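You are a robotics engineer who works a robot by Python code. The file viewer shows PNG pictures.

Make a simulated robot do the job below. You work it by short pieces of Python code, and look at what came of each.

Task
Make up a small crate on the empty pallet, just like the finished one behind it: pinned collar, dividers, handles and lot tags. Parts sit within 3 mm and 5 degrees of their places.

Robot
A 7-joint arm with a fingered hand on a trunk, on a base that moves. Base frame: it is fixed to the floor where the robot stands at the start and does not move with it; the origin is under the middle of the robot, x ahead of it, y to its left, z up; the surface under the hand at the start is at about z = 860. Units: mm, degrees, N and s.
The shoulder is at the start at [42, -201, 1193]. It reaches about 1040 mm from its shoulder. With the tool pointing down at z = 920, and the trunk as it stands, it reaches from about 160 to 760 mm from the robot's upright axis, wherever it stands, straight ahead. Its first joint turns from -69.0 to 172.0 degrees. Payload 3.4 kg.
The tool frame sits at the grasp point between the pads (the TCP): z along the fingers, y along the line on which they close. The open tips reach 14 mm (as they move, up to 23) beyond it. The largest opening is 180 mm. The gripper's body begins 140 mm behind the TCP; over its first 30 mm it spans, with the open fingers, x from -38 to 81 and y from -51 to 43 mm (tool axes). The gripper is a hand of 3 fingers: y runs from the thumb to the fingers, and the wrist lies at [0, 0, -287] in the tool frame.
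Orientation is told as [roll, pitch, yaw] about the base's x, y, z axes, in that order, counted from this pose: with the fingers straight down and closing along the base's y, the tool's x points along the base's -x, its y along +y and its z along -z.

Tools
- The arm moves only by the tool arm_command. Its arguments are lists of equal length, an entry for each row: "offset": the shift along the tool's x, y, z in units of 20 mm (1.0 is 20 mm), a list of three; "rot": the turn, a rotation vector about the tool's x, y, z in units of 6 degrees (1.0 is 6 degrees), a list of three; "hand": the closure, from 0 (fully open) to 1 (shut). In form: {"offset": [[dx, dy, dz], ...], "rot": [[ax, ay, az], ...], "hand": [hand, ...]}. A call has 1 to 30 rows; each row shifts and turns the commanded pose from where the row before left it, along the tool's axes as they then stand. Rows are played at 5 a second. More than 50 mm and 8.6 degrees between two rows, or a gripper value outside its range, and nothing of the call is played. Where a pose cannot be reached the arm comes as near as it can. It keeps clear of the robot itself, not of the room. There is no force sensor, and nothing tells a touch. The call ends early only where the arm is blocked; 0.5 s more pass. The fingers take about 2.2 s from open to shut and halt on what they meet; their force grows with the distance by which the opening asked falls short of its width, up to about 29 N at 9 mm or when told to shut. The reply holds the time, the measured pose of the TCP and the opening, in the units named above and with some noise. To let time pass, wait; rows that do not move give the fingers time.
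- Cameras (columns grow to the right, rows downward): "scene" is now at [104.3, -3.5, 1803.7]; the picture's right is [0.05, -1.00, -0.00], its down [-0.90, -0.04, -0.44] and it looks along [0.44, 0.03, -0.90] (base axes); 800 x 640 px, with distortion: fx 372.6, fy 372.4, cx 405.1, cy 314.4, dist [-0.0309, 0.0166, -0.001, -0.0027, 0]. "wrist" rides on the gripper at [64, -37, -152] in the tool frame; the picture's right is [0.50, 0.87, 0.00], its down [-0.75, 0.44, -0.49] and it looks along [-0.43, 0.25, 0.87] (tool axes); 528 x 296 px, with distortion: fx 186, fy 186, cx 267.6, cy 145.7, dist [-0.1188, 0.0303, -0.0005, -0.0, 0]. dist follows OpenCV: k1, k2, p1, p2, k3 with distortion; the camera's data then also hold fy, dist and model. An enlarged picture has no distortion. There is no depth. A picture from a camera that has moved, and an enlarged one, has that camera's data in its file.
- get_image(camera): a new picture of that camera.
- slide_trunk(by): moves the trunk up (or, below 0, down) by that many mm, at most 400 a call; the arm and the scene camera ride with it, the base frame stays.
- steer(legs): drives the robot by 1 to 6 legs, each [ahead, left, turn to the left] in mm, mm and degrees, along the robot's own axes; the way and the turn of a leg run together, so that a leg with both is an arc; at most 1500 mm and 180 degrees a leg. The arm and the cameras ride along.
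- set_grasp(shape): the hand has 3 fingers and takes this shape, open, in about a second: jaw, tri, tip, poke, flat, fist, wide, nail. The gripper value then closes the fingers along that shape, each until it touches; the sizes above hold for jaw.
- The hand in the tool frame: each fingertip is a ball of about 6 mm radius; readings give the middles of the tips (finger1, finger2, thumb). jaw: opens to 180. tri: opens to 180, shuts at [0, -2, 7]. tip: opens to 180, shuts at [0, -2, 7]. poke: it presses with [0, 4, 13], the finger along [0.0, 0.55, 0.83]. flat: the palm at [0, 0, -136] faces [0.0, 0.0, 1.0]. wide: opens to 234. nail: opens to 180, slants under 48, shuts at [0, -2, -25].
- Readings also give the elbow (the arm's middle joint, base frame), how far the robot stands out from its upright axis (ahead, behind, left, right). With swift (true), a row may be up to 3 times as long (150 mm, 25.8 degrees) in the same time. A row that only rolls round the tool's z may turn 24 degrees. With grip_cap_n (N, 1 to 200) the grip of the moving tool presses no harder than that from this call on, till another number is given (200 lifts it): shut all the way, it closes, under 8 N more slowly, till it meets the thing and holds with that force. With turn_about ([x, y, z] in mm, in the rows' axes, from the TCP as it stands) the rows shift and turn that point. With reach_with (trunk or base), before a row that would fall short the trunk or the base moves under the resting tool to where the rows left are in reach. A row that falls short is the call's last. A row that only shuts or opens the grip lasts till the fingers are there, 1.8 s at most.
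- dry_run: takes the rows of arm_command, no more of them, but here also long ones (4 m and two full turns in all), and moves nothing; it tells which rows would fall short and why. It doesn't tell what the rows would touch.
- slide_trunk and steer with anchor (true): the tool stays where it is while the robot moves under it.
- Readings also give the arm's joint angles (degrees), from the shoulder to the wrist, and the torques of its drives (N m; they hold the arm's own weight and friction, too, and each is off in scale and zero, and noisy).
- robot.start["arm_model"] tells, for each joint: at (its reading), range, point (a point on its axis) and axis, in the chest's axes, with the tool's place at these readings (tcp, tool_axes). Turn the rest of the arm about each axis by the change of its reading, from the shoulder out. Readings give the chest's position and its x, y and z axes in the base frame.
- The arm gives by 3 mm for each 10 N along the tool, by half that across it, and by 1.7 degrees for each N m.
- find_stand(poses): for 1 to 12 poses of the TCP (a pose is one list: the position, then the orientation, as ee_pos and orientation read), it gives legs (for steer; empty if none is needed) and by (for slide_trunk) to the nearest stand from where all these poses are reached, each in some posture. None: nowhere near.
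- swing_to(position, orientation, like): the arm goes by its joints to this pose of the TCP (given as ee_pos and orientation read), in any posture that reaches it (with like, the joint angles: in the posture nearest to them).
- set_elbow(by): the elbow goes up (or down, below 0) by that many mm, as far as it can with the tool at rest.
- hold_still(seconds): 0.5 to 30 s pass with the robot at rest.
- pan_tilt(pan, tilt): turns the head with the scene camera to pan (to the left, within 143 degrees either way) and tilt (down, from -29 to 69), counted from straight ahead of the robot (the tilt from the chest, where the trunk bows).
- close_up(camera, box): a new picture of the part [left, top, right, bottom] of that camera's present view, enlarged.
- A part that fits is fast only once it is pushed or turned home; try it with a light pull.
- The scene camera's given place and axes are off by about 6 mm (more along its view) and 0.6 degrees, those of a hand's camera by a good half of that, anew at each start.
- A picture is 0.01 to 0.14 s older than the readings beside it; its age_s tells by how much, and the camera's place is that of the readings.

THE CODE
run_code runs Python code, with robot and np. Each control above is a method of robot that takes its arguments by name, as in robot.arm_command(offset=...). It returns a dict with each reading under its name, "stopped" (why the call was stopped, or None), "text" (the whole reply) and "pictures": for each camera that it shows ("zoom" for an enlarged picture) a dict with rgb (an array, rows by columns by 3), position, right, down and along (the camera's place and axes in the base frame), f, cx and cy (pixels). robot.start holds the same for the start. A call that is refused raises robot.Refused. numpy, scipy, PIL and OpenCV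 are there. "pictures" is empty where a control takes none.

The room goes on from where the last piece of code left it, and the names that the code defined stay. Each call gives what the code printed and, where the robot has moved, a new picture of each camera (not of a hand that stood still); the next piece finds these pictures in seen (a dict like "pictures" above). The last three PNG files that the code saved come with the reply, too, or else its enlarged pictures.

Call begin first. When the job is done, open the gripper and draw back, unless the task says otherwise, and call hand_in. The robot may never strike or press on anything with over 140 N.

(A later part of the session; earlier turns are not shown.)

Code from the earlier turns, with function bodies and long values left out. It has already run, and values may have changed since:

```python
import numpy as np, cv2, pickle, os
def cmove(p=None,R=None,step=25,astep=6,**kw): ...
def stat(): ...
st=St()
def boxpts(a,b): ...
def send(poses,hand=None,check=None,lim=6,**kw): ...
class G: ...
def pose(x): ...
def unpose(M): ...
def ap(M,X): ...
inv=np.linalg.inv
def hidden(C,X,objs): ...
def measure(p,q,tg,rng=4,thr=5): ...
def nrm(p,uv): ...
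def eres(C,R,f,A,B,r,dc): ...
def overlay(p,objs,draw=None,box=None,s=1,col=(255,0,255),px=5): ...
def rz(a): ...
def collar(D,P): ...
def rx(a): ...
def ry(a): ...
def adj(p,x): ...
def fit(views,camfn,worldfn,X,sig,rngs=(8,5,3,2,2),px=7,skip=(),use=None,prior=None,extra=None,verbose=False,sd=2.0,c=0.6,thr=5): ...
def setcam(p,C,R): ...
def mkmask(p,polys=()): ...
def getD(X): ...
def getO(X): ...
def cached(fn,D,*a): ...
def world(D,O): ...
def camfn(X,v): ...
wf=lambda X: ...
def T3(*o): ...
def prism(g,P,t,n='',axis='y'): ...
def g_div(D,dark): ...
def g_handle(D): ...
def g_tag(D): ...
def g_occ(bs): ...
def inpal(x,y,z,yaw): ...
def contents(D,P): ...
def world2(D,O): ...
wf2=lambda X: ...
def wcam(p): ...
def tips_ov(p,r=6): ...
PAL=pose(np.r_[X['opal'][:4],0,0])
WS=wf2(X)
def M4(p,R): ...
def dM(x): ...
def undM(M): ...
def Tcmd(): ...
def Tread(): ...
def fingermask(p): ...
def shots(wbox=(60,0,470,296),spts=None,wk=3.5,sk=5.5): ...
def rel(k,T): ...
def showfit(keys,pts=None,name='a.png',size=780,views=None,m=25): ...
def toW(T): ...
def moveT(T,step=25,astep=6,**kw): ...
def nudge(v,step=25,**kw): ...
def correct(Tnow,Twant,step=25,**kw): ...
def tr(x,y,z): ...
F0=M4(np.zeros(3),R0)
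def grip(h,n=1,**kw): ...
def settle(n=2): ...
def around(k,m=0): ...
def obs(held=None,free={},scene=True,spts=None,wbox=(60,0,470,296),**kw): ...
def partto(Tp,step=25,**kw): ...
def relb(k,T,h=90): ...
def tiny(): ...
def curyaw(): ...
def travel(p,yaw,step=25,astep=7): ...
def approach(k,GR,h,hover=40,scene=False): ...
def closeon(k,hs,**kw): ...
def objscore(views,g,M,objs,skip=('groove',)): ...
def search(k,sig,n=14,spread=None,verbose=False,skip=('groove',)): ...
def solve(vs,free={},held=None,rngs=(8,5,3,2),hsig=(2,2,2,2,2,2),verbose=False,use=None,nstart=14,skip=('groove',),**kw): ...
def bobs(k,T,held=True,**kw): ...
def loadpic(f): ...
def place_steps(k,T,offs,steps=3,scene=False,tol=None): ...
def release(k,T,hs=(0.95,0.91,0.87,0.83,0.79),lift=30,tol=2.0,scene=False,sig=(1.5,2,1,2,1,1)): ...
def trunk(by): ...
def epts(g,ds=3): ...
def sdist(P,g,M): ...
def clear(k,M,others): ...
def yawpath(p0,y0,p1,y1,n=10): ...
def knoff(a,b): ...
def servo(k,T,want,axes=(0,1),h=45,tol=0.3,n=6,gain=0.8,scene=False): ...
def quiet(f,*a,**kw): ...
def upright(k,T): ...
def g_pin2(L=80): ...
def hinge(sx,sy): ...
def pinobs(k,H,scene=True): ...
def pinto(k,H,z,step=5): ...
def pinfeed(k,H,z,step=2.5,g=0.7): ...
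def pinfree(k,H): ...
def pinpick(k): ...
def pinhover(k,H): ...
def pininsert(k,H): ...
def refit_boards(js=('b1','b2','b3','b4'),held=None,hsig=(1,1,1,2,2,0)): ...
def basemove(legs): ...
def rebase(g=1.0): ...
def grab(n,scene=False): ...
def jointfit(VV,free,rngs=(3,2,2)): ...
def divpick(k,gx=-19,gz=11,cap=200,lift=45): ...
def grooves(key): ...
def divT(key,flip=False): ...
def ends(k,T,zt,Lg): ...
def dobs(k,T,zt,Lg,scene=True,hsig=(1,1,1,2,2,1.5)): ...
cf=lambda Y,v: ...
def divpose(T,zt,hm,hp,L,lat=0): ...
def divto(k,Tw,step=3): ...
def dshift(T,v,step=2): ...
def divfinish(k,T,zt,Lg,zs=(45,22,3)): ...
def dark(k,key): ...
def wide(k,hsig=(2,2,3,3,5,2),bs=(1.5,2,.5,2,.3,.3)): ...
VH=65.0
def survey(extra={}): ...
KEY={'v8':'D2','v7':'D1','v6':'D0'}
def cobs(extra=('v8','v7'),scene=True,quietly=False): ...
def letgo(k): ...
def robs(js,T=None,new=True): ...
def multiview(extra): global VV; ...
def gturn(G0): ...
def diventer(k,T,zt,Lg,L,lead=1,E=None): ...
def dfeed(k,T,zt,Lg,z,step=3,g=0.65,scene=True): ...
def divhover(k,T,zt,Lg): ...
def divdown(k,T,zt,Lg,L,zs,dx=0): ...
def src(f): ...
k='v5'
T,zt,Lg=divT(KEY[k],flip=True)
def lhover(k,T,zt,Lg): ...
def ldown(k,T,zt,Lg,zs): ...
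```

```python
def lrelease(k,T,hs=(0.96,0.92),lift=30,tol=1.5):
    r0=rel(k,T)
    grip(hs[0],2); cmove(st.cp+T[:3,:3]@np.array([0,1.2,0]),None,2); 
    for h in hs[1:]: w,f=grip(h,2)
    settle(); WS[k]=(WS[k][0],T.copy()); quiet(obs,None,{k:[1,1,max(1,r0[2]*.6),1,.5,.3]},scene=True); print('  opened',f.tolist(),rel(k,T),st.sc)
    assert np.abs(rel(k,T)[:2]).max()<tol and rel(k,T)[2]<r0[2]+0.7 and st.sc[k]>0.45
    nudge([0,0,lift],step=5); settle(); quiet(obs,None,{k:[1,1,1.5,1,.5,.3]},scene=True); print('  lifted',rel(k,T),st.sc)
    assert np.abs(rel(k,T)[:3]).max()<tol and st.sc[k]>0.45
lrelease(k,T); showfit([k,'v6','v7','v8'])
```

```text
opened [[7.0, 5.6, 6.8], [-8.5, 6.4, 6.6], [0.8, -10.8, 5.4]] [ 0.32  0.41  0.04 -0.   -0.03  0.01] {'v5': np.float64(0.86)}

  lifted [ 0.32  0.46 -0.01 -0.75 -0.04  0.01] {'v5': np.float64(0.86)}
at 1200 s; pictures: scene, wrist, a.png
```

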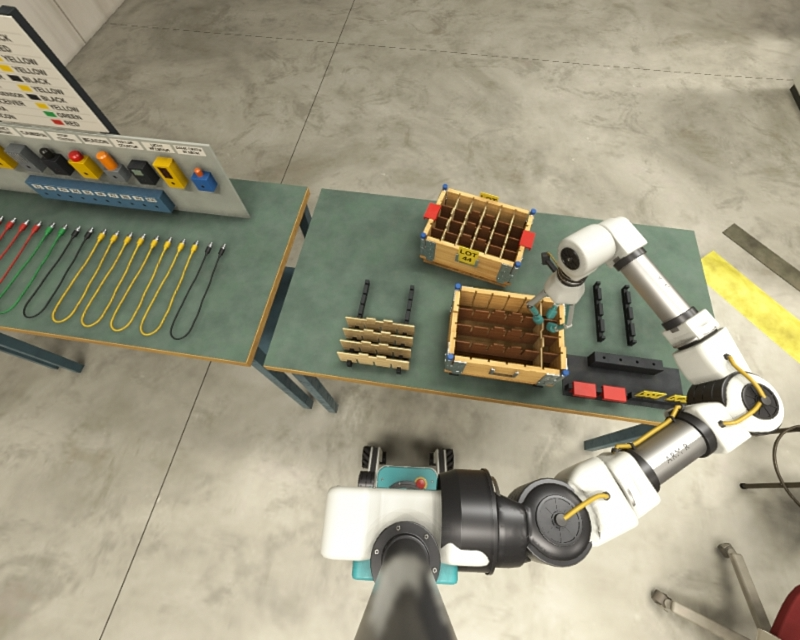

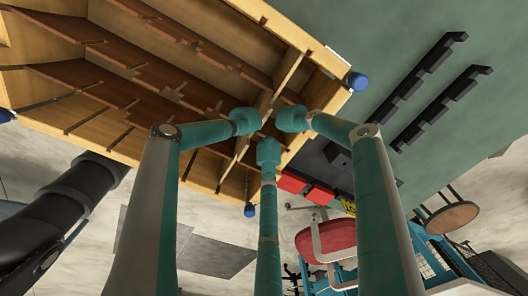

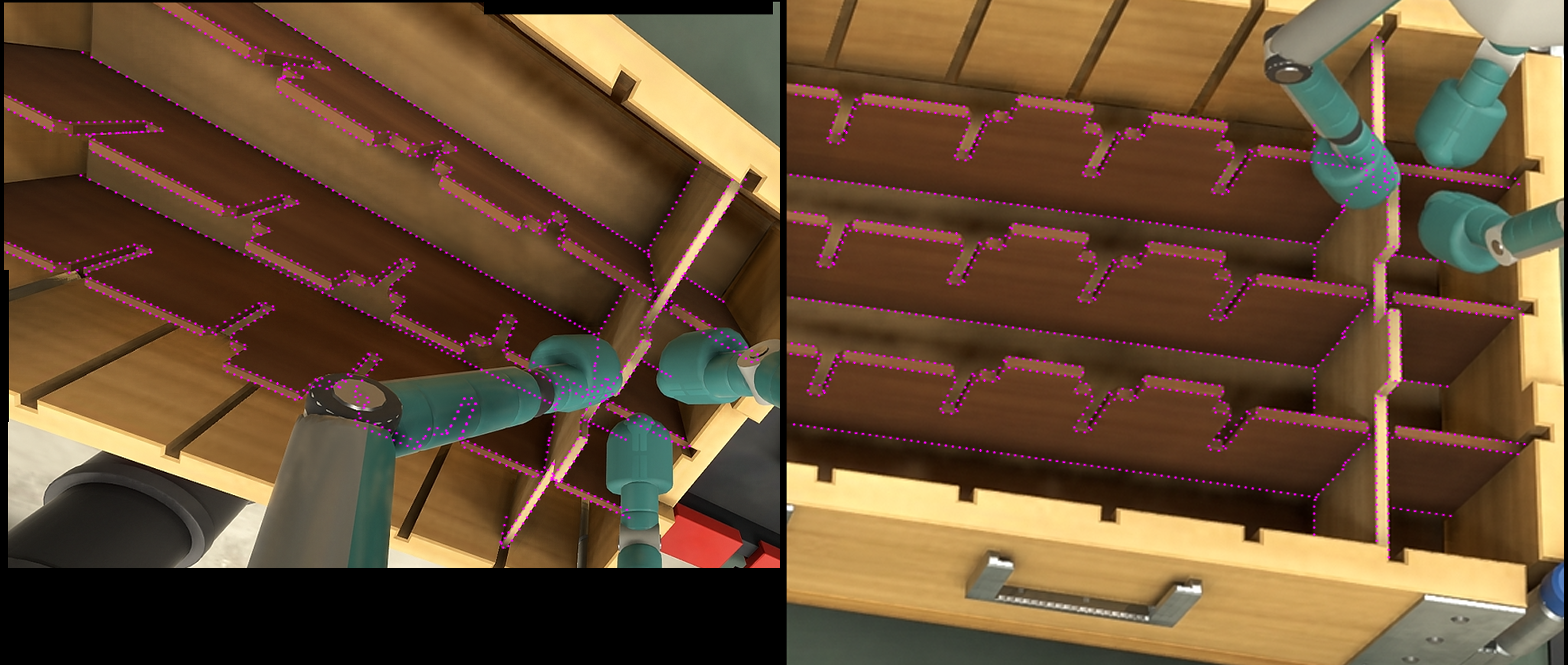

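```python
k='v4'; T,zt,Lg=divT(KEY[k],flip=True); print(unpose(T),zt,Lg,undM(inv(PAL)@T))
divpick(k,gx=-24.5,gz=14)
E=lhover(k,T,zt,Lg); stat(); showfit([k,'b3','b4'],size=600)
```

```text
[489.46 -40.2  980.14 173.74   0.     0.  ] 15.247416104341937 101.06149534274712 [  0.57 -45.79  74.46   0.     0.   180.  ]

  part [-0.01 -0.07  0.07  0.04 -0.08  0.01] {'v4': np.float64(0.85)}

  at [ 0.74  0.26  2.01 -0.12  0.13  0.33]
  closed 3.6 [[2.4, 4.1, 6.3], [-4.4, 4.1, 5.7], [0.0, -5.3, 5.9]]
fit med 0.23 inl 0.90 true-cmd [-1.14  0.2  -0.29 -0.33  0.45  0.04] {'v4': ' w:n255/inl0.90 s:n158/inl0.91'}
  score {'v4': np.float64(0.77)}
  G [-24.94  -1.84  13.99   2.09   1.07   1.51]
  z 97.9 x 1.51 y -0.03 rot [ 0.07  0.41 -0.78] | -end lat 1.41/1.41 gap 2.1 h 18.3 | +end lat -1.32/-1.32 gap 0.0 h 16.9 | G [-24.9  -2.2  14.1   2.6   1.7   2.3] sc 0.8 m0.20
pos [ 512.5  -43.  1091.3] ori [2.6, -1.4, 175.1] meas-cmd [-1.97  0.63  2.34] w 4.0 J [97.4, 61.7, -81.7, 98.7, -86.4, 106.0, -47.9] T [23.54, -0.91, 13.78, -1.08, 0.89, -0.07, -0.03]
at 1236 s; pictures: scene, wrist, a.png
```

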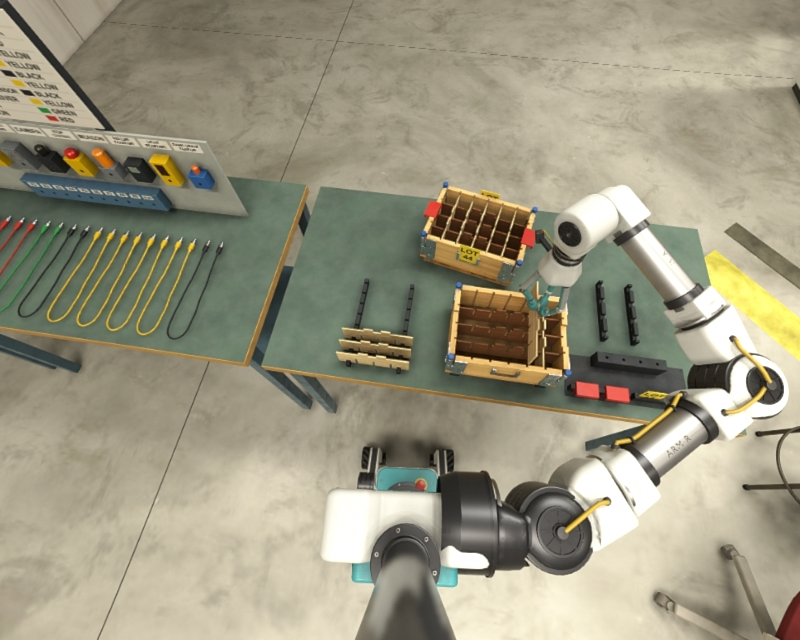

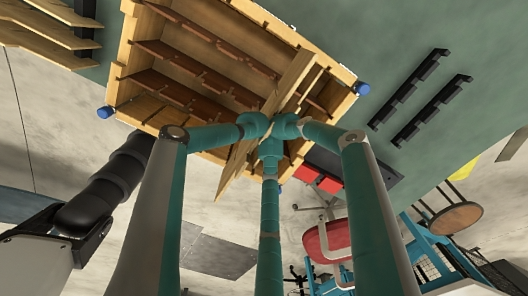

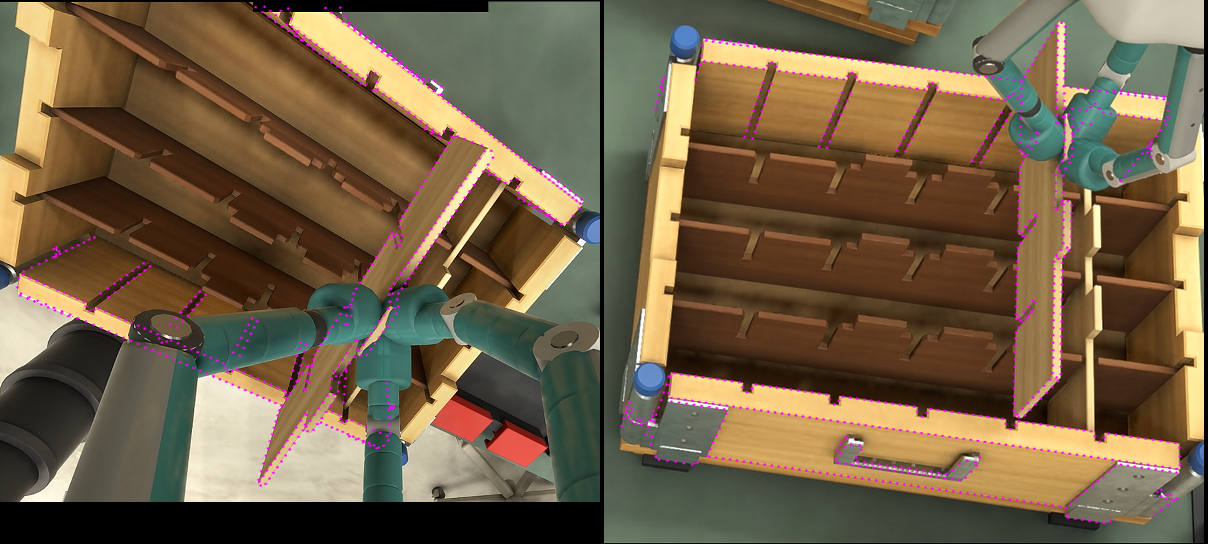

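```python
try:
    E=diventer(k,T,zt,Lg,100,lead=1)
    Td=ldown(k,T,zt,Lg,(48,35,27,15,3))
    lrelease(k,T)
finally: showfit([k,'v6','v7','v8'],size=600)
```

```text
z 87.1 x 2.18 y 0.48 rot [-0.39  2.02  0.24] | -end lat -0.37/-0.37 gap 1.0 h 10.4 | +end lat 0.44/0.44 gap 1.2 h 3.4 | G [-24.9  -2.2  14.1   2.6   1.6   2.3] sc 0.83 m0.20
  z 77.4 x 1.90 y -0.70 rot [-0.18  2.3   0.2 ] | -end lat -1.25/-1.25 gap 0.4 h 1.2 | +end lat -0.57/-0.55 gap 1.8 h -6.9 | G [-24.8  -2.2  14.    2.4   1.9   2.4] sc 0.82 m0.20
  z 77.9 x 1.72 y -0.40 rot [-0.29  2.27  0.09] | -end lat -0.88/-0.88 gap 0.3 h 1.7 | +end lat -0.57/-0.54 gap 2.0 h -6.3 | G [-24.8  -2.   14.1   2.5   1.9   2. ] sc 0.8 m0.20
  z 78.0 x 3.28 y 0.19 rot [-0.4   2.19 -0.18] | -end lat 0.06/0.06 gap 1.9 h 1.6 | +end lat -0.58/-0.54 gap 0.3 h -6.0 | G [-24.8  -2.1  14.2   2.6   1.8   2.3] sc 0.82 m0.20
  z 69.8 x 3.33 y 0.82 rot [-0.68  2.6  -0.19] | -end lat 0.41/0.48 gap 1.5 h -5.8 | +end lat -0.30/-0.12 gap 0.8 h -14.9 | G [-24.8  -2.2  14.2   2.9   2.2   2.3] sc 0.8 m0.21
  z 62.8 x 0.26 y -0.23 rot [ 0.13  0.28 -0.28] | -end lat 0.42/0.38 gap 1.0 h -16.9 | +end lat -0.57/-0.61 gap 1.1 h -17.9 | G [-24.8  -2.2  14.2   2.7   2.1   2.4] sc 0.79 m0.21
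  z 47.3 x 0.25 y -0.43 rot [ 0.12 -0.29 -0.16] | -end lat -0.00/-0.07 gap 1.6 h -33.4 | +end lat -0.57/-0.64 gap 0.5 h -32.4 | G [-24.7  -2.1  14.    2.7   2.1   2.3] sc 0.81 m0.22
  z 35.1 x -0.42 y 0.50 rot [-0.35  0.56 -0.  ] | -end lat 0.10/0.37 gap 0.0 h -44.1 | +end lat 0.09/0.37 gap 2.1 h -46.1 | G [-24.7  -2.3  14.1   3.1   2.4   2.6] sc 0.81 m0.22
  z 27.0 x 0.48 y 0.58 rot [-0.83  0.66 -0.02] | -end lat -0.31/0.44 gap 0.8 h -52.0 | +end lat -0.41/0.38 gap 1.3 h -54.3 | G [-24.6  -2.4  14.5   4.    3.    2.7] sc 0.83 m0.22
  z 15.2 x -0.57 y 0.05 rot [ 0.04 -0.21 -0.17] | -end lat 0.40/0.36 gap 0.7 h -65.4 | +end lat -0.21/-0.25 gap 1.4 h -64.7 | G [-24.6  -2.4  14.3   3.7   2.6   2.8] sc 0.85 m0.27
  z 2.9 x -0.10 y 0.45 rot [-0.12  0.13 -0.02] | -end lat 0.34/0.48 gap 0.8 h -77.2 | +end lat 0.29/0.42 gap 1.3 h -77.6 | G [-24.7  -2.3  14.6   3.8   2.9   2.7] sc 0.87 m0.25

  opened [[6.2, 7.0, 6.8], [-7.7, 6.7, 6.9], [-0.4, -10.5, 5.4]] [ 0.39  0.46  0.09 -0.66  0.03  0.02] {'v4': np.float64(0.86)}

  lifted [ 0.44  0.31  0.03 -0.52  0.01  0.01] {'v4': np.float64(0.89)}
at 1264 s; pictures: scene, wrist, a.png
```

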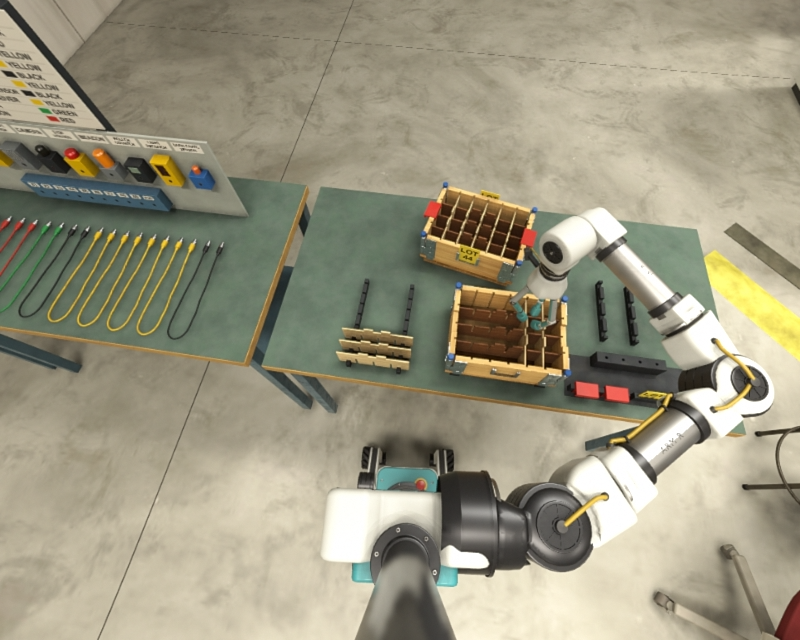

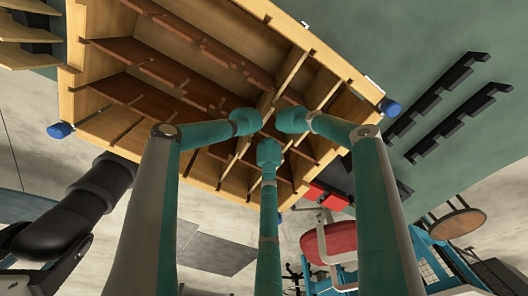

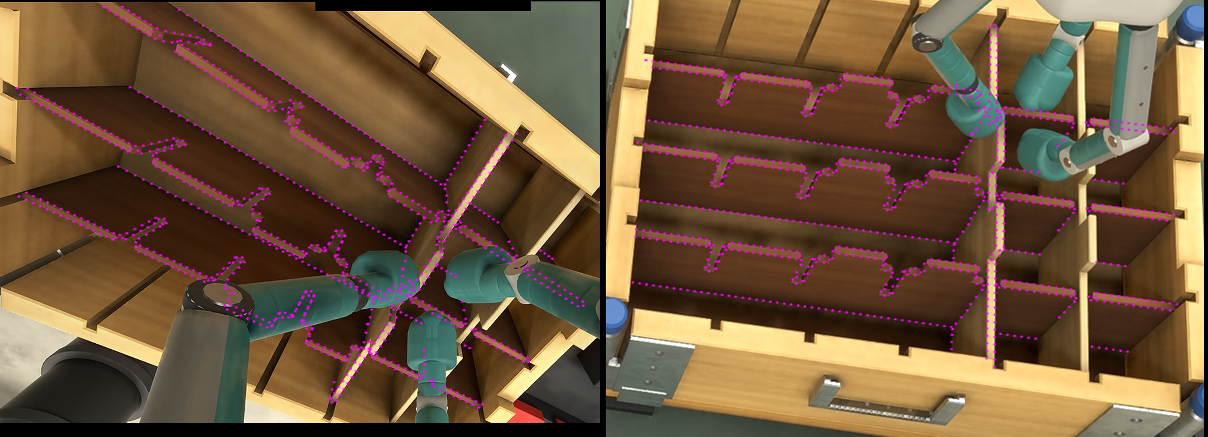

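```python
k='v3'; T,zt,Lg=divT(KEY[k],flip=True); print(unpose(T),zt,Lg,undM(inv(PAL)@T))
divpick(k,gx=-24.5,gz=14)
E=lhover(k,T,zt,Lg); stat(); showfit([k,'b3','b4'],size=600)
```

```text
[494.55   5.52 980.14 173.74   0.     0.  ] 15.253002782529393 101.11913989474216 [  0.65   0.21  74.46   0.     0.   180.  ]

  part [ 0.01 -0.01  0.04 -0.03 -0.08 -0.01] {'v3': np.float64(0.83)}

  at [ 0.8  -0.08  0.59 -0.25 -0.13 -0.36]
  closed 5.3 [[4.1, 3.8, 5.6], [-3.9, 3.7, 5.4], [0.1, -7.4, 6.5]]
fit med 0.23 inl 0.88 true-cmd [-2.53 -0.4   0.54 -0.32  0.35  0.22] {'v3': ' w:n261/inl0.89 s:n157/inl0.92'}
  score {'v3': np.float64(0.77)}
  G [-25.23  -2.16  12.03   1.95   1.45   1.07]
  z 98.0 x 1.82 y -0.01 rot [ 0.31  0.16 -0.34] | -end lat 0.94/0.94 gap 2.8 h 18.0 | +end lat -0.25/-0.25 gap -0.5 h 17.4 | G [-25.2  -2.3  12.3   2.2   1.8   1.4] sc 0.83 m0.20
pos [ 517.7    1.  1090.5] ori [2.5, -1.7, 174.8] meas-cmd [-2.12 -0.45  3.66] w 5.5 J [91.9, 56.5, -79.5, 99.2, -88.3, 104.3, -42.1] T [24.65, 0.24, 14.07, -0.81, 0.94, -0.07, -0.04]
at 1297 s; pictures: scene, wrist, a.png
```

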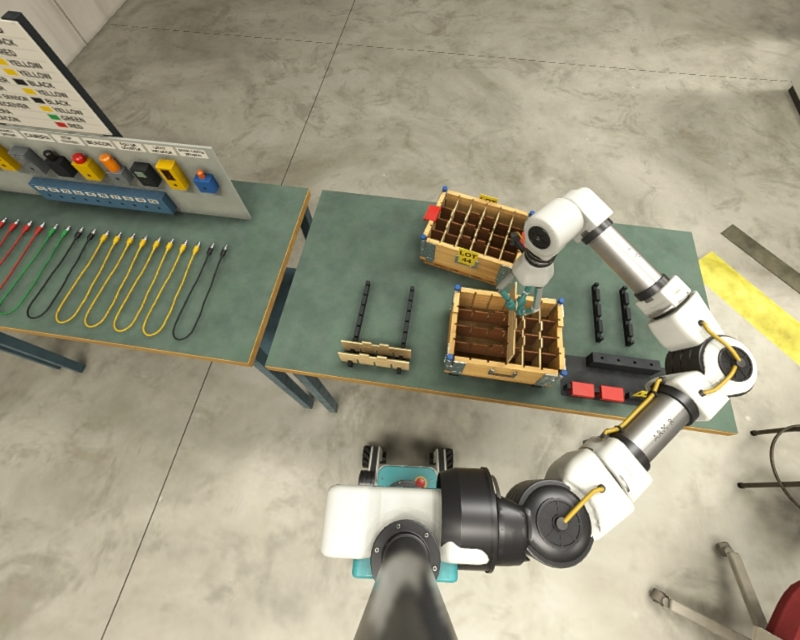

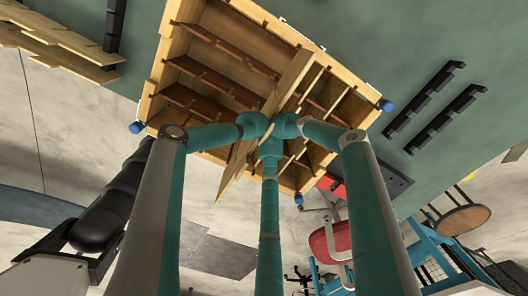

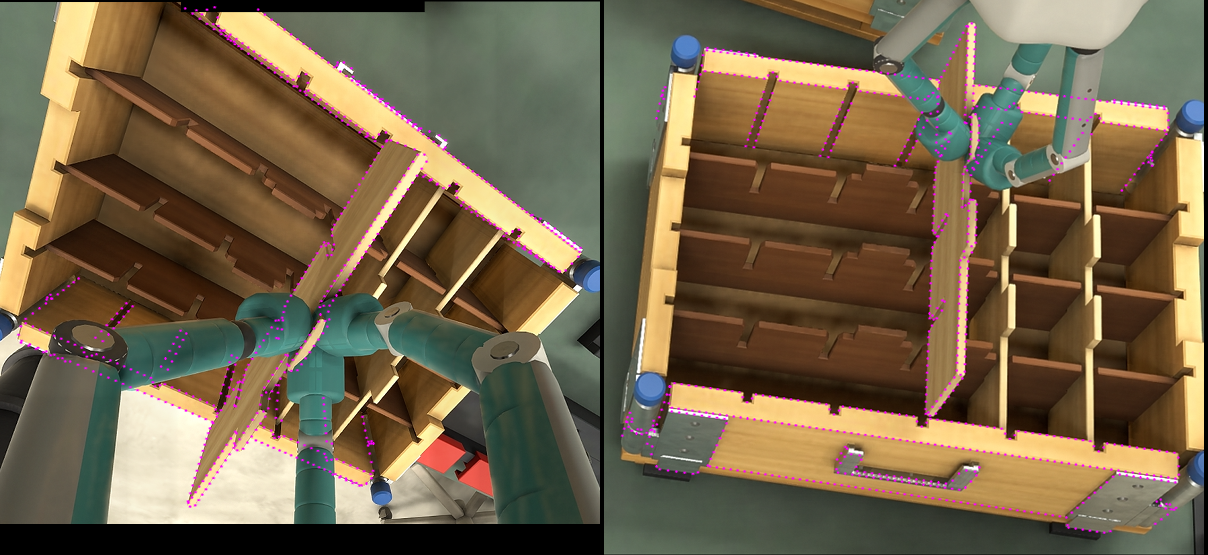

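```python
def rebase(n=3):
    o=[]
    for i in range(n): send([(st.cp,st.cR)],lim=15); o.append(st.p-st.cp)
    m=np.mean(o,0); st.cp=st.cp+m; print('rebased',m)
rebase()
try:
    E=diventer(k,T,zt,Lg,100,lead=1)
    Td=ldown(k,T,zt,Lg,(48,35,27,16))
finally: showfit([k,'v6','v7','v8'],size=700)
```

```text
rebased [-2.12 -0.45  3.72]
  z 87.5 x 2.42 y 0.32 rot [-0.14  2.    0.1 ] | -end lat 0.00/0.00 gap 1.3 h 10.8 | +end lat 0.33/0.33 gap 1.0 h 3.8 | G [-25.2  -2.3  12.4   2.2   1.8   1.4] sc 0.81 m0.20
  z 78.3 x 2.51 y 0.34 rot [-0.15  1.97  0.06] | -end lat 0.08/0.08 gap 1.5 h 1.5 | +end lat 0.27/0.28 gap 0.9 h -5.4 | G [-25.3  -2.2  12.4   2.2   1.8   1.4] sc 0.83 m0.20
  z 68.5 x 1.99 y 0.55 rot [-0.16  1.99  0.06] | -end lat 0.27/0.30 gap 0.9 h -8.2 | +end lat 0.46/0.50 gap 1.4 h -15.2 | G [-25.2  -2.3  12.3   2.2   1.8   1.4] sc 0.8 m0.21
  z 63.2 x 0.13 y 0.34 rot [-0.1   0.58  0.  ] | -end lat 0.23/0.26 gap 0.6 h -16.1 | +end lat 0.23/0.26 gap 1.7 h -18.1 | G [-25.2  -2.3  12.3   2.2   1.9   1.4] sc 0.81 m0.21
  z 47.8 x -0.38 y 0.12 rot [-0.15  0.22 -0.04] | -end lat 0.02/0.10 gap 0.5 h -32.0 | +end lat -0.11/-0.02 gap 1.8 h -32.8 | G [-25.2  -2.3  12.2   2.3   2.    1.5] sc 0.8 m0.21
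  z 34.1 x -0.14 y 0.03 rot [-0.22  0.22 -0.11] | -end lat -0.03/0.14 gap 0.7 h -45.8 | +end lat -0.41/-0.24 gap 1.5 h -46.6 | G [-25.1  -2.3  12.4   2.4   2.    1.5] sc 0.84 m0.23
  z 27.2 x 1.08 y -0.16 rot [ 0.18  0.39 -0.04] | -end lat 0.12/-0.05 gap 1.8 h -52.3 | +end lat -0.03/-0.20 gap 0.5 h -53.7 | G [-25.   -2.2  12.6   2.3   2.6   1.5] sc 0.86 m0.32
  z 16.4 x -0.43 y 0.47 rot [-0.06  0.02 -0.04] | -end lat 0.48/0.54 gap 0.7 h -63.9 | +end lat 0.34/0.40 gap 1.6 h -63.9 | G [-25.   -2.3  12.4   2.5   2.2   1.5] sc 0.85 m0.30
at 1316 s; pictures: scene, wrist, a.png
```

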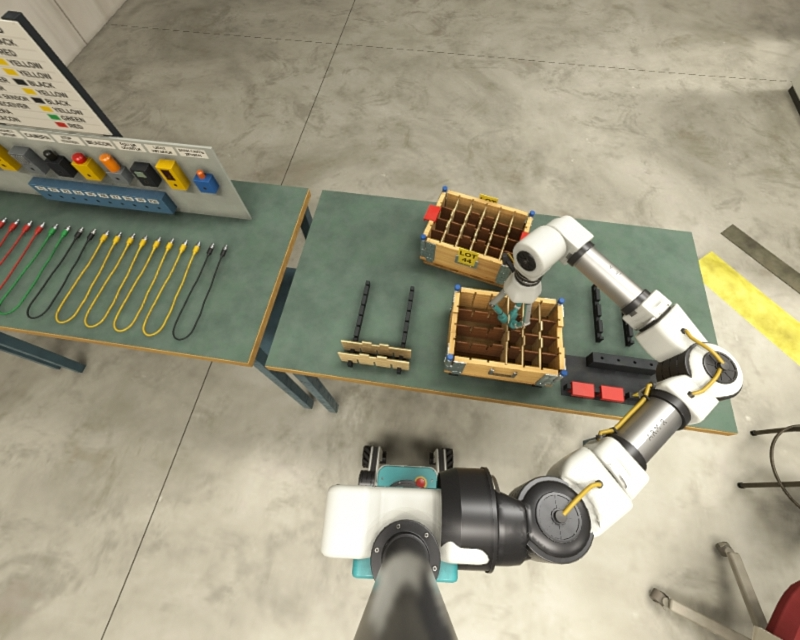

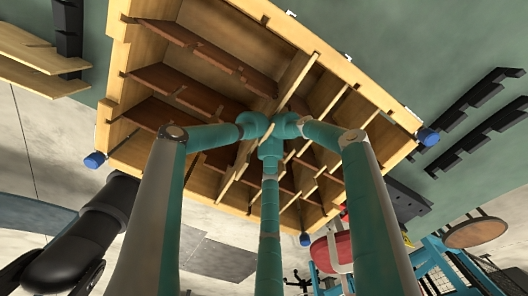

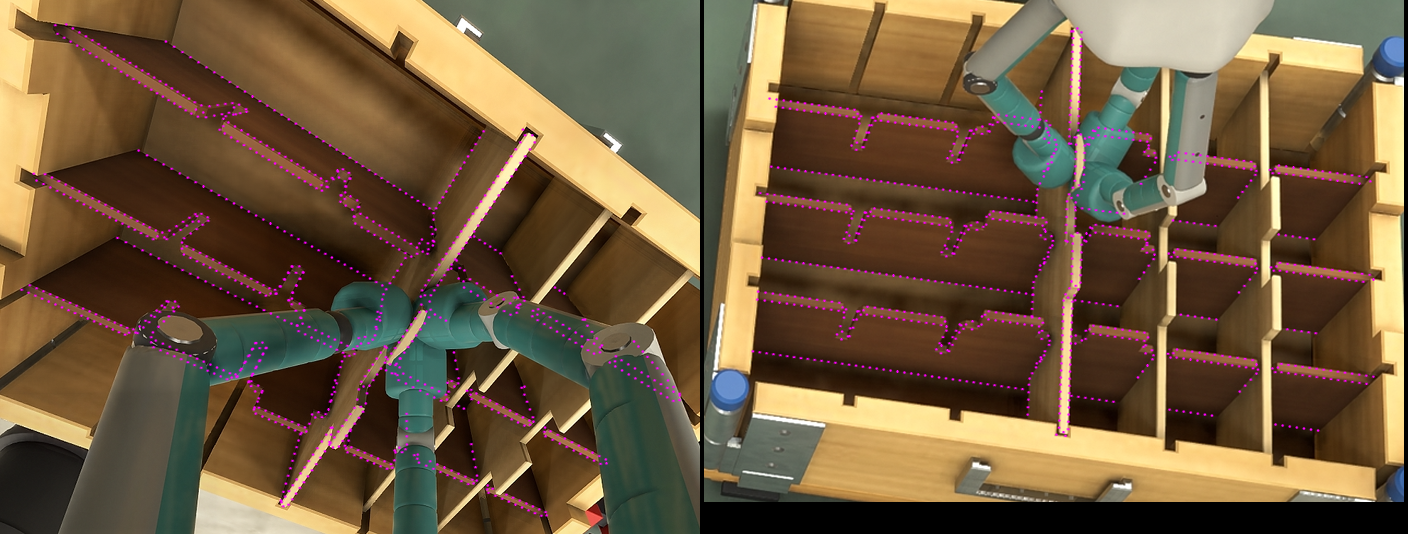

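```python
try:
    dfeed(k,Td,zt,Lg,12.5)
    lrelease(k,T)
finally: showfit([k,'v6','v7','v8'],size=700)
```

```text
z 13.0 x -0.32 y -0.21 rot [0.18 0.06 0.08] | -end lat -0.15/-0.36 gap 0.7 h -67.1 | +end lat 0.14/-0.07 gap 1.5 h -67.3 | G [-25.   -2.1  12.5   2.3   2.3   1.4] sc 0.84 m0.27

  opened [[5.7, 6.1, 5.8], [-7.0, 6.3, 4.5], [0.0, -9.7, 5.7]] [ 0.32  0.17  0.12 -0.18 -0.03 -0.19] {'v3': np.float64(0.86)}

  lifted [ 0.42  0.22  0.   -0.2  -0.1  -0.2 ] {'v3': np.float64(0.87)}
at 1324 s; pictures: scene, wrist, a.png
```

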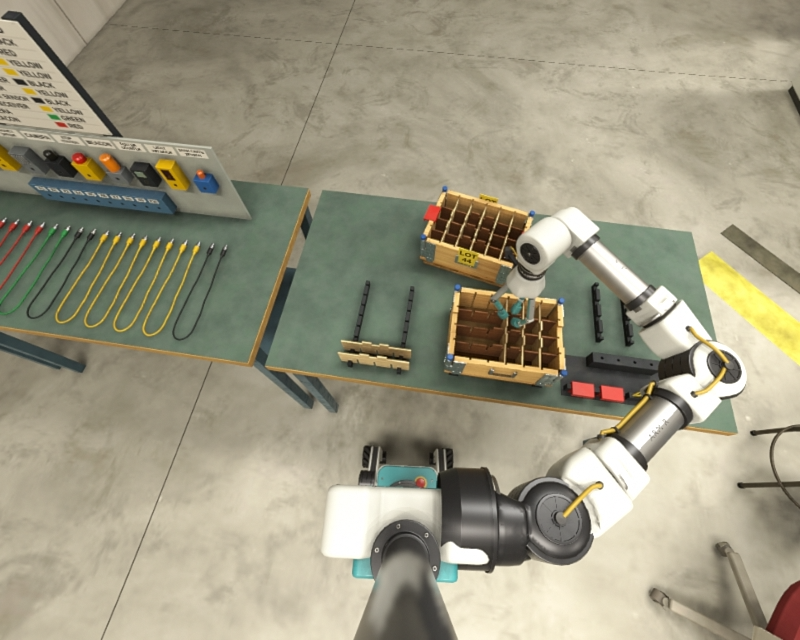

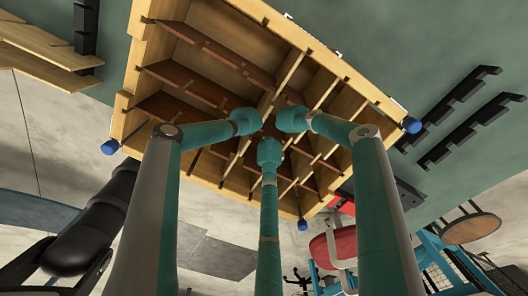

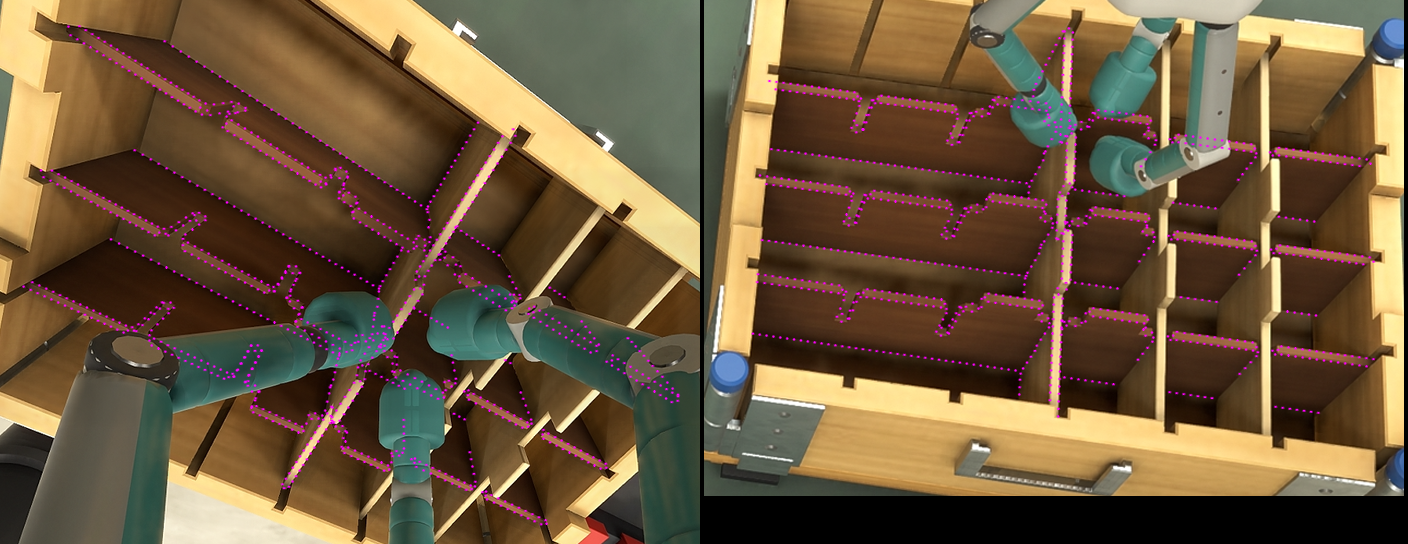

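```python
k='v2'; T,zt,Lg=divT(KEY[k],flip=True); print(unpose(T),zt,Lg,undM(inv(PAL)@T))
divpick(k,gx=-24.5,gz=14)
E=lhover(k,T,zt,Lg); stat(); showfit([k,'b3','b4'],size=600)
```

```text
[499.64  51.23 980.14 173.74   0.     0.  ] 15.258589460716848 101.17678453521131 [  0.72  46.21  74.46   0.     0.   180.  ]

  part [-0.06  0.03  0.04 -0.01 -0.07 -0.02] {'v2': np.float64(0.79)}

  at [ 0.49  1.32 -0.55 -0.1   0.33  0.11]
  closed 4.9 [[3.9, 3.6, 7.7], [-4.8, 3.3, 5.7], [0.0, -7.2, 5.6]]
fit med 0.20 inl 0.89 true-cmd [-1.14 -1.66 -4.1  -0.31  0.06  0.09] {'v2': ' w:n261/inl0.87 s:n149/inl0.93'}
  score {'v2': np.float64(0.77)}
  G [-23.83  -1.89  12.53   1.8    1.79   0.57]
  z 93.3 x 1.38 y 1.16 rot [ 0.12  0.3  -0.08] | -end lat 1.43/1.43 gap 2.2 h 13.6 | +end lat 1.16/1.16 gap 0.1 h 12.5 | G [-23.9  -1.9  12.8   2.1   2.    0.7] sc 0.84 m0.24
pos [ 521.2   45.6 1085.8] ori [2.2, -1.7, 174.4] meas-cmd [-2.38 -1.73 -1.43] w 5.0 J [93.2, 51.2, -81.3, 98.9, -87.1, 103.2, -36.6] T [25.67, 0.16, 14.43, -0.74, 0.9, -0.09, -0.03]
at 1357 s; pictures: scene, wrist, a.png
```

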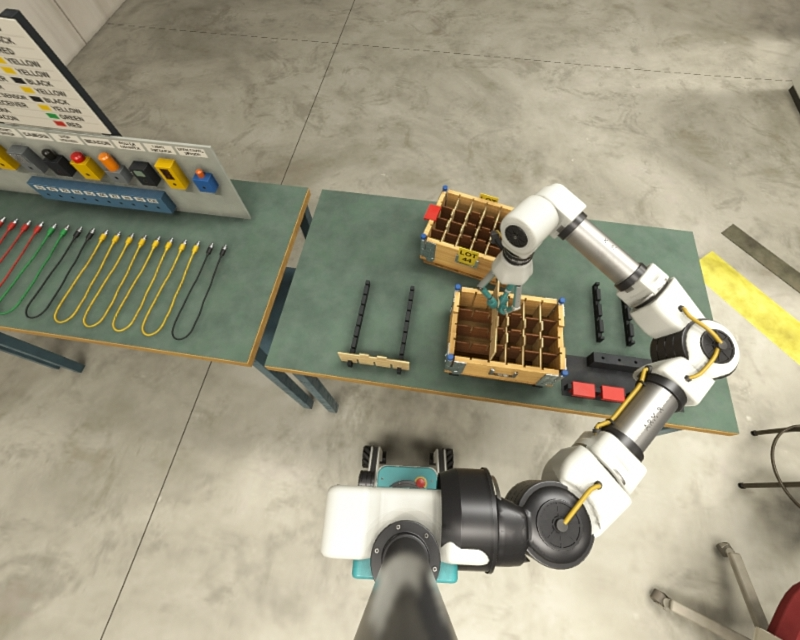

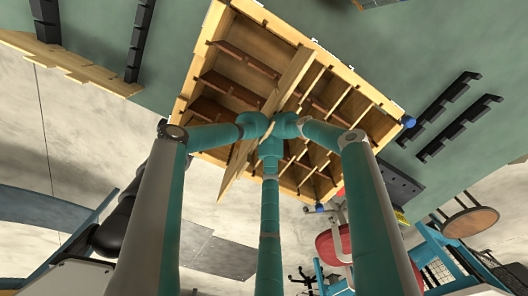

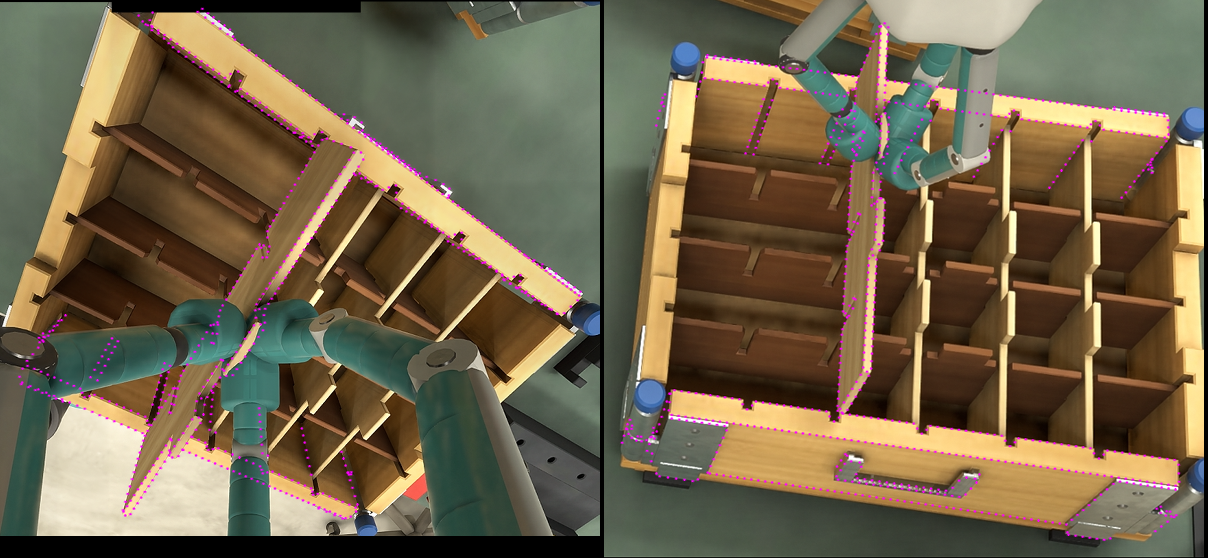

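```python
rebase()
try:
    E=diventer(k,T,zt,Lg,100,lead=1)
    Td=ldown(k,T,zt,Lg,(48,35,27,12.5))
    lrelease(k,T)
finally: showfit([k,'v6','v7','v8'],size=600)
```

```text
rebased [-2.38 -1.73 -1.4 ]
  z 86.9 x 2.92 y 0.64 rot [-0.2   1.81 -0.11] | -end lat 0.62/0.62 gap 2.1 h 9.8 | +end lat 0.22/0.22 gap 0.4 h 3.5 | G [-23.9  -1.9  12.9   2.1   2.    0.7] sc 0.84 m0.25
  z 78.9 x 2.16 y 0.22 rot [-0.21  1.84 -0.11] | -end lat 0.18/0.18 gap 1.3 h 1.9 | +end lat -0.20/-0.19 gap 1.1 h -4.5 | G [-23.9  -1.9  12.9   2.2   2.    0.7] sc 0.81 m0.24
  z 69.7 x 1.15 y 1.19 rot [-0.36  1.87 -0.17] | -end lat 1.09/1.14 gap 0.3 h -7.3 | +end lat 0.47/0.56 gap 2.2 h -13.8 | G [-23.9  -2.   12.8   2.3   2.    0.8] sc 0.81 m0.25
  z 64.8 x 0.52 y 0.46 rot [ 0.1   0.24 -0.02] | -end lat 0.61/0.58 gap 1.4 h -15.1 | +end lat 0.53/0.51 gap 0.9 h -15.9 | G [-23.9  -2.   12.7   2.3   2.2   0.9] sc 0.82 m0.24
  z 47.1 x -0.57 y 0.18 rot [0.11 0.29 0.05] | -end lat 0.21/0.15 gap 0.3 h -32.7 | +end lat 0.40/0.34 gap 2.1 h -33.7 | G [-23.8  -2.   12.8   2.3   2.2   0.9] sc 0.8 m0.24
  z 35.2 x 0.25 y 0.20 rot [ 0.    0.47 -0.06] | -end lat 0.31/0.31 gap 0.9 h -44.2 | +end lat 0.09/0.09 gap 1.5 h -45.8 | G [-23.7  -2.   13.1   2.4   2.4   1. ] sc 0.79 m0.25
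  z 26.4 x -0.01 y -0.07 rot [ 0.18 -0.09 -0.17] | -end lat 0.43/0.26 gap 1.3 h -54.0 | +end lat -0.16/-0.33 gap 1.1 h -53.7 | G [-23.7  -2.   13.2   2.2   2.4   1.1] sc 0.82 m0.26
  z 13.0 x 0.26 y 0.62 rot [-0.06  0.13 -0.13] | -end lat 0.77/0.84 gap 1.3 h -67.0 | +end lat 0.34/0.40 gap 1.1 h -67.5 | G [-23.7  -2.   13.2   2.4   2.6   1.1] sc 0.83 m0.28

  opened [[11.4, 7.4, 7.1], [-10.3, 5.6, 6.6], [0.7, -12.9, 6.6]] [ 0.06  0.76  0.13 -0.03 -0.16 -0.24] {'v2': np.float64(0.84)}

  lifted [ 0.08  0.79  0.05 -0.06 -0.21 -0.23] {'v2': np.float64(0.88)}
at 1382 s; pictures: scene, wrist, a.png
```

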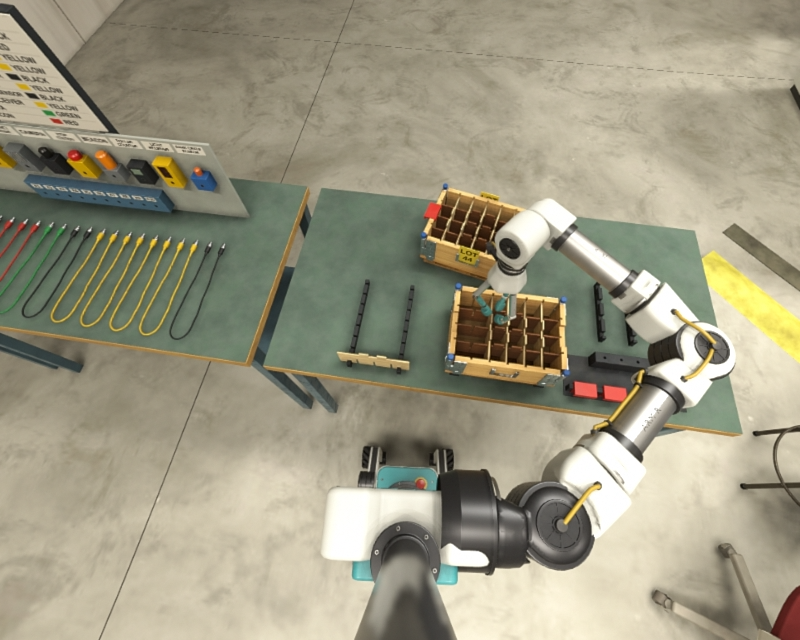

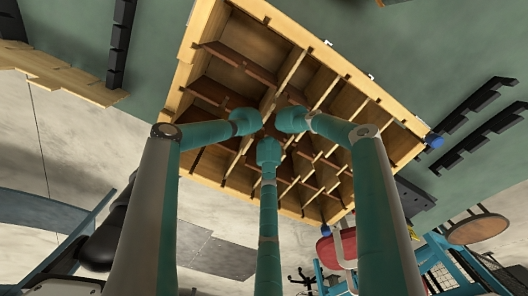

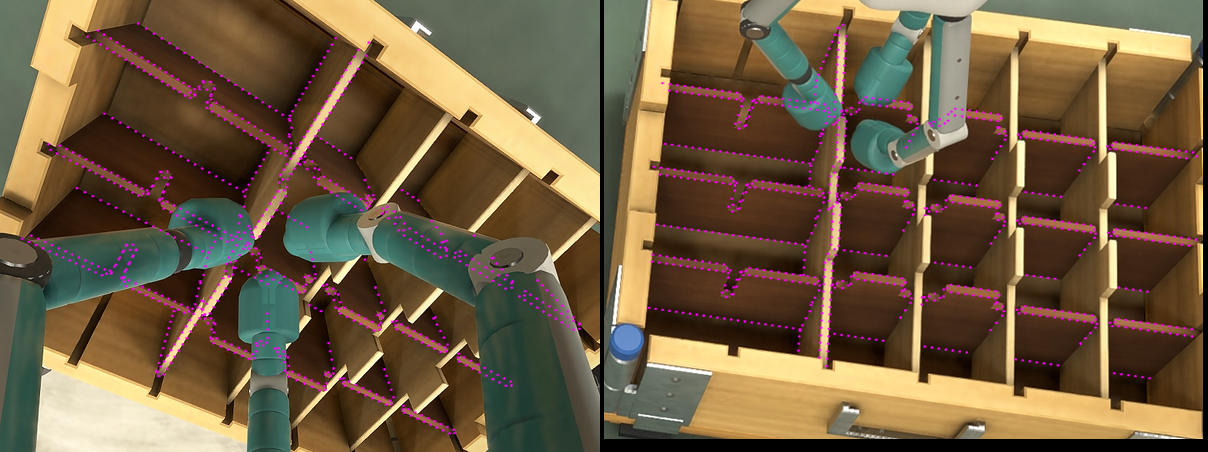

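```python
k='v1'; T,zt,Lg=divT(KEY[k],flip=True); print(unpose(T),zt,Lg,undM(inv(PAL)@T))
divpick(k,gx=-24.5,gz=14); rebase()
E=lhover(k,T,zt,Lg); stat(); showfit([k,'b3','b4'],size=600)
```

```text
[504.73  96.95 980.14 173.74   0.     0.  ] 15.264176138904304 101.23442926400335 [  0.8   92.21  74.46   0.     0.   180.  ]

Traceback (most recent call last):
  File "code128", line 2, in <module>
    divpick(k,gx=-24.5,gz=14); rebase()
    ~~~~~~~^^^^^^^^^^^^^^^^^^
  File "code87", line 6, in divpick
    quiet(obs,None,{k:[1,1,.3,1,.3,.5]},scene=False); print('  part',st.Y['o'+k],st.sc); assert st.sc[k]>0.55
    ~~~~~^^^^^^^^^^^^^^^^^^^^^^^^^^^^^^^^^^^^^^^^^^^
  File "code66", line 13, in quiet
    with contextlib.redirect_stdout(b): return f(*a,**kw)
                                               ~^^^^^^^^^
  File "code28", line 9, in obs
    solve(vs,free,held,**kw)
    ~~~~~^^^^^^^^^^^^^^^^^^^
ValueError: need at least one array to concatenate
at 1391 s; pictures: scene, wrist, 5669_zoom.png, 5670_zoom.png, 5671_zoom.png
```

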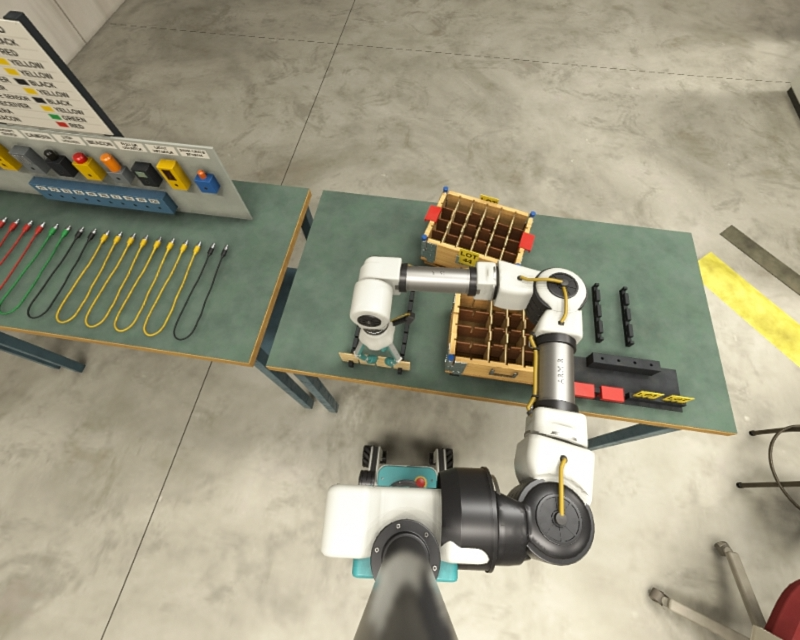

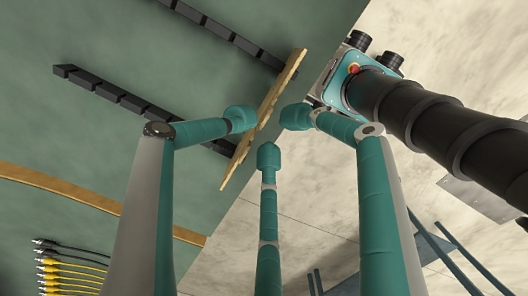

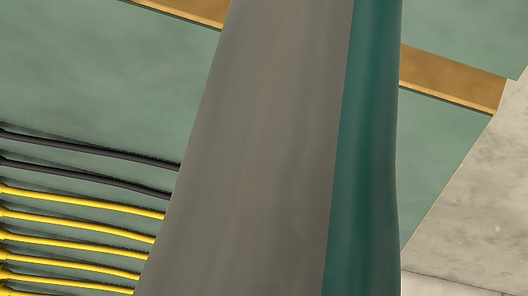

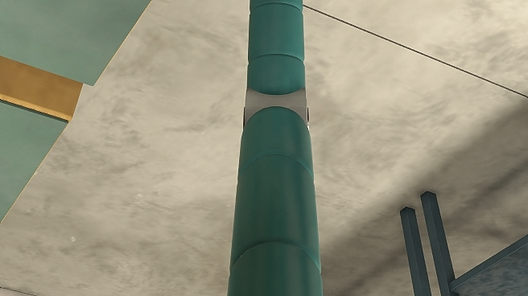

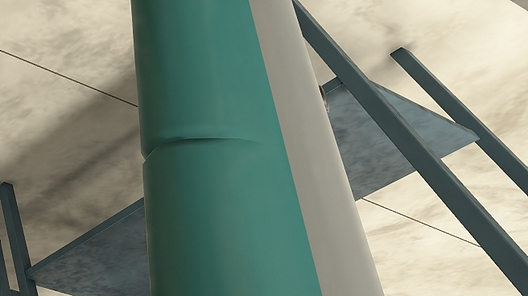

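```python
tiny()
gx,gz=-24.5,14; GRd=tr(gx,3.0,gz)@F0
quiet(obs,None,{},scene=False); print(st.E,st.info['med'],st.info['inl'],objscore(st.vs,*WS[k],list(WS.values())))
Tg=pose(unpose(WS[k][1])[:4])@GRd; print(undM(inv(Tg)@st.T))
assert np.abs(undM(inv(Tg)@st.T)[:2]).max()<5
correct(st.T,Tg,step=6); settle(); quiet(obs,None,{},scene=False); e=undM(inv(Tg)@st.T); print('  at',e)
if np.abs(e[:3]).max()>1.0: correct(st.T,Tg,step=1); settle()
grip(0.93,2); grip(1.0,1,grip_cap_n=200); w,f=grip(1.0,4); print('  closed',w,f.tolist())
st.G=inv(tr(gx,2,gz)@F0)
nudge([0,0,45],step=4); settle()
obs(k,hsig=(1.5,1.5,1.5,3,3,2),nstart=24,spts=np.r_[around(k),ap(PAL,boxpts([-112,60,0],[112,152,95]))]); showfit([k],size=600)
```

```text
[-0.38  0.02 -0.87 -0.56  0.27  0.39] 0.24406864237265058 0.9008264462809917 0.7679895692333202
[  0.04   0.39 -29.1   -0.16   0.53  -0.39]

  at [ 1.2  -0.97  0.42  0.07 -0.04  0.1 ]
  closed 8.4 [[3.2, 4.4, 5.2], [-3.3, 3.8, 5.6], [0.7, -5.7, 4.8]]
fit med 0.27 inl 0.87 true-cmd [-0.19 -0.7  -0.91 -0.57 -0.04  0.2 ] {'v1': ' w:n266/inl0.85 s:n135/inl0.95'}
  score {'v1': np.float64(0.65)}
  G [-24.51  -1.56  12.04   2.17   1.21  -0.01]
at 1402 s; pictures: scene, wrist, a.png
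```

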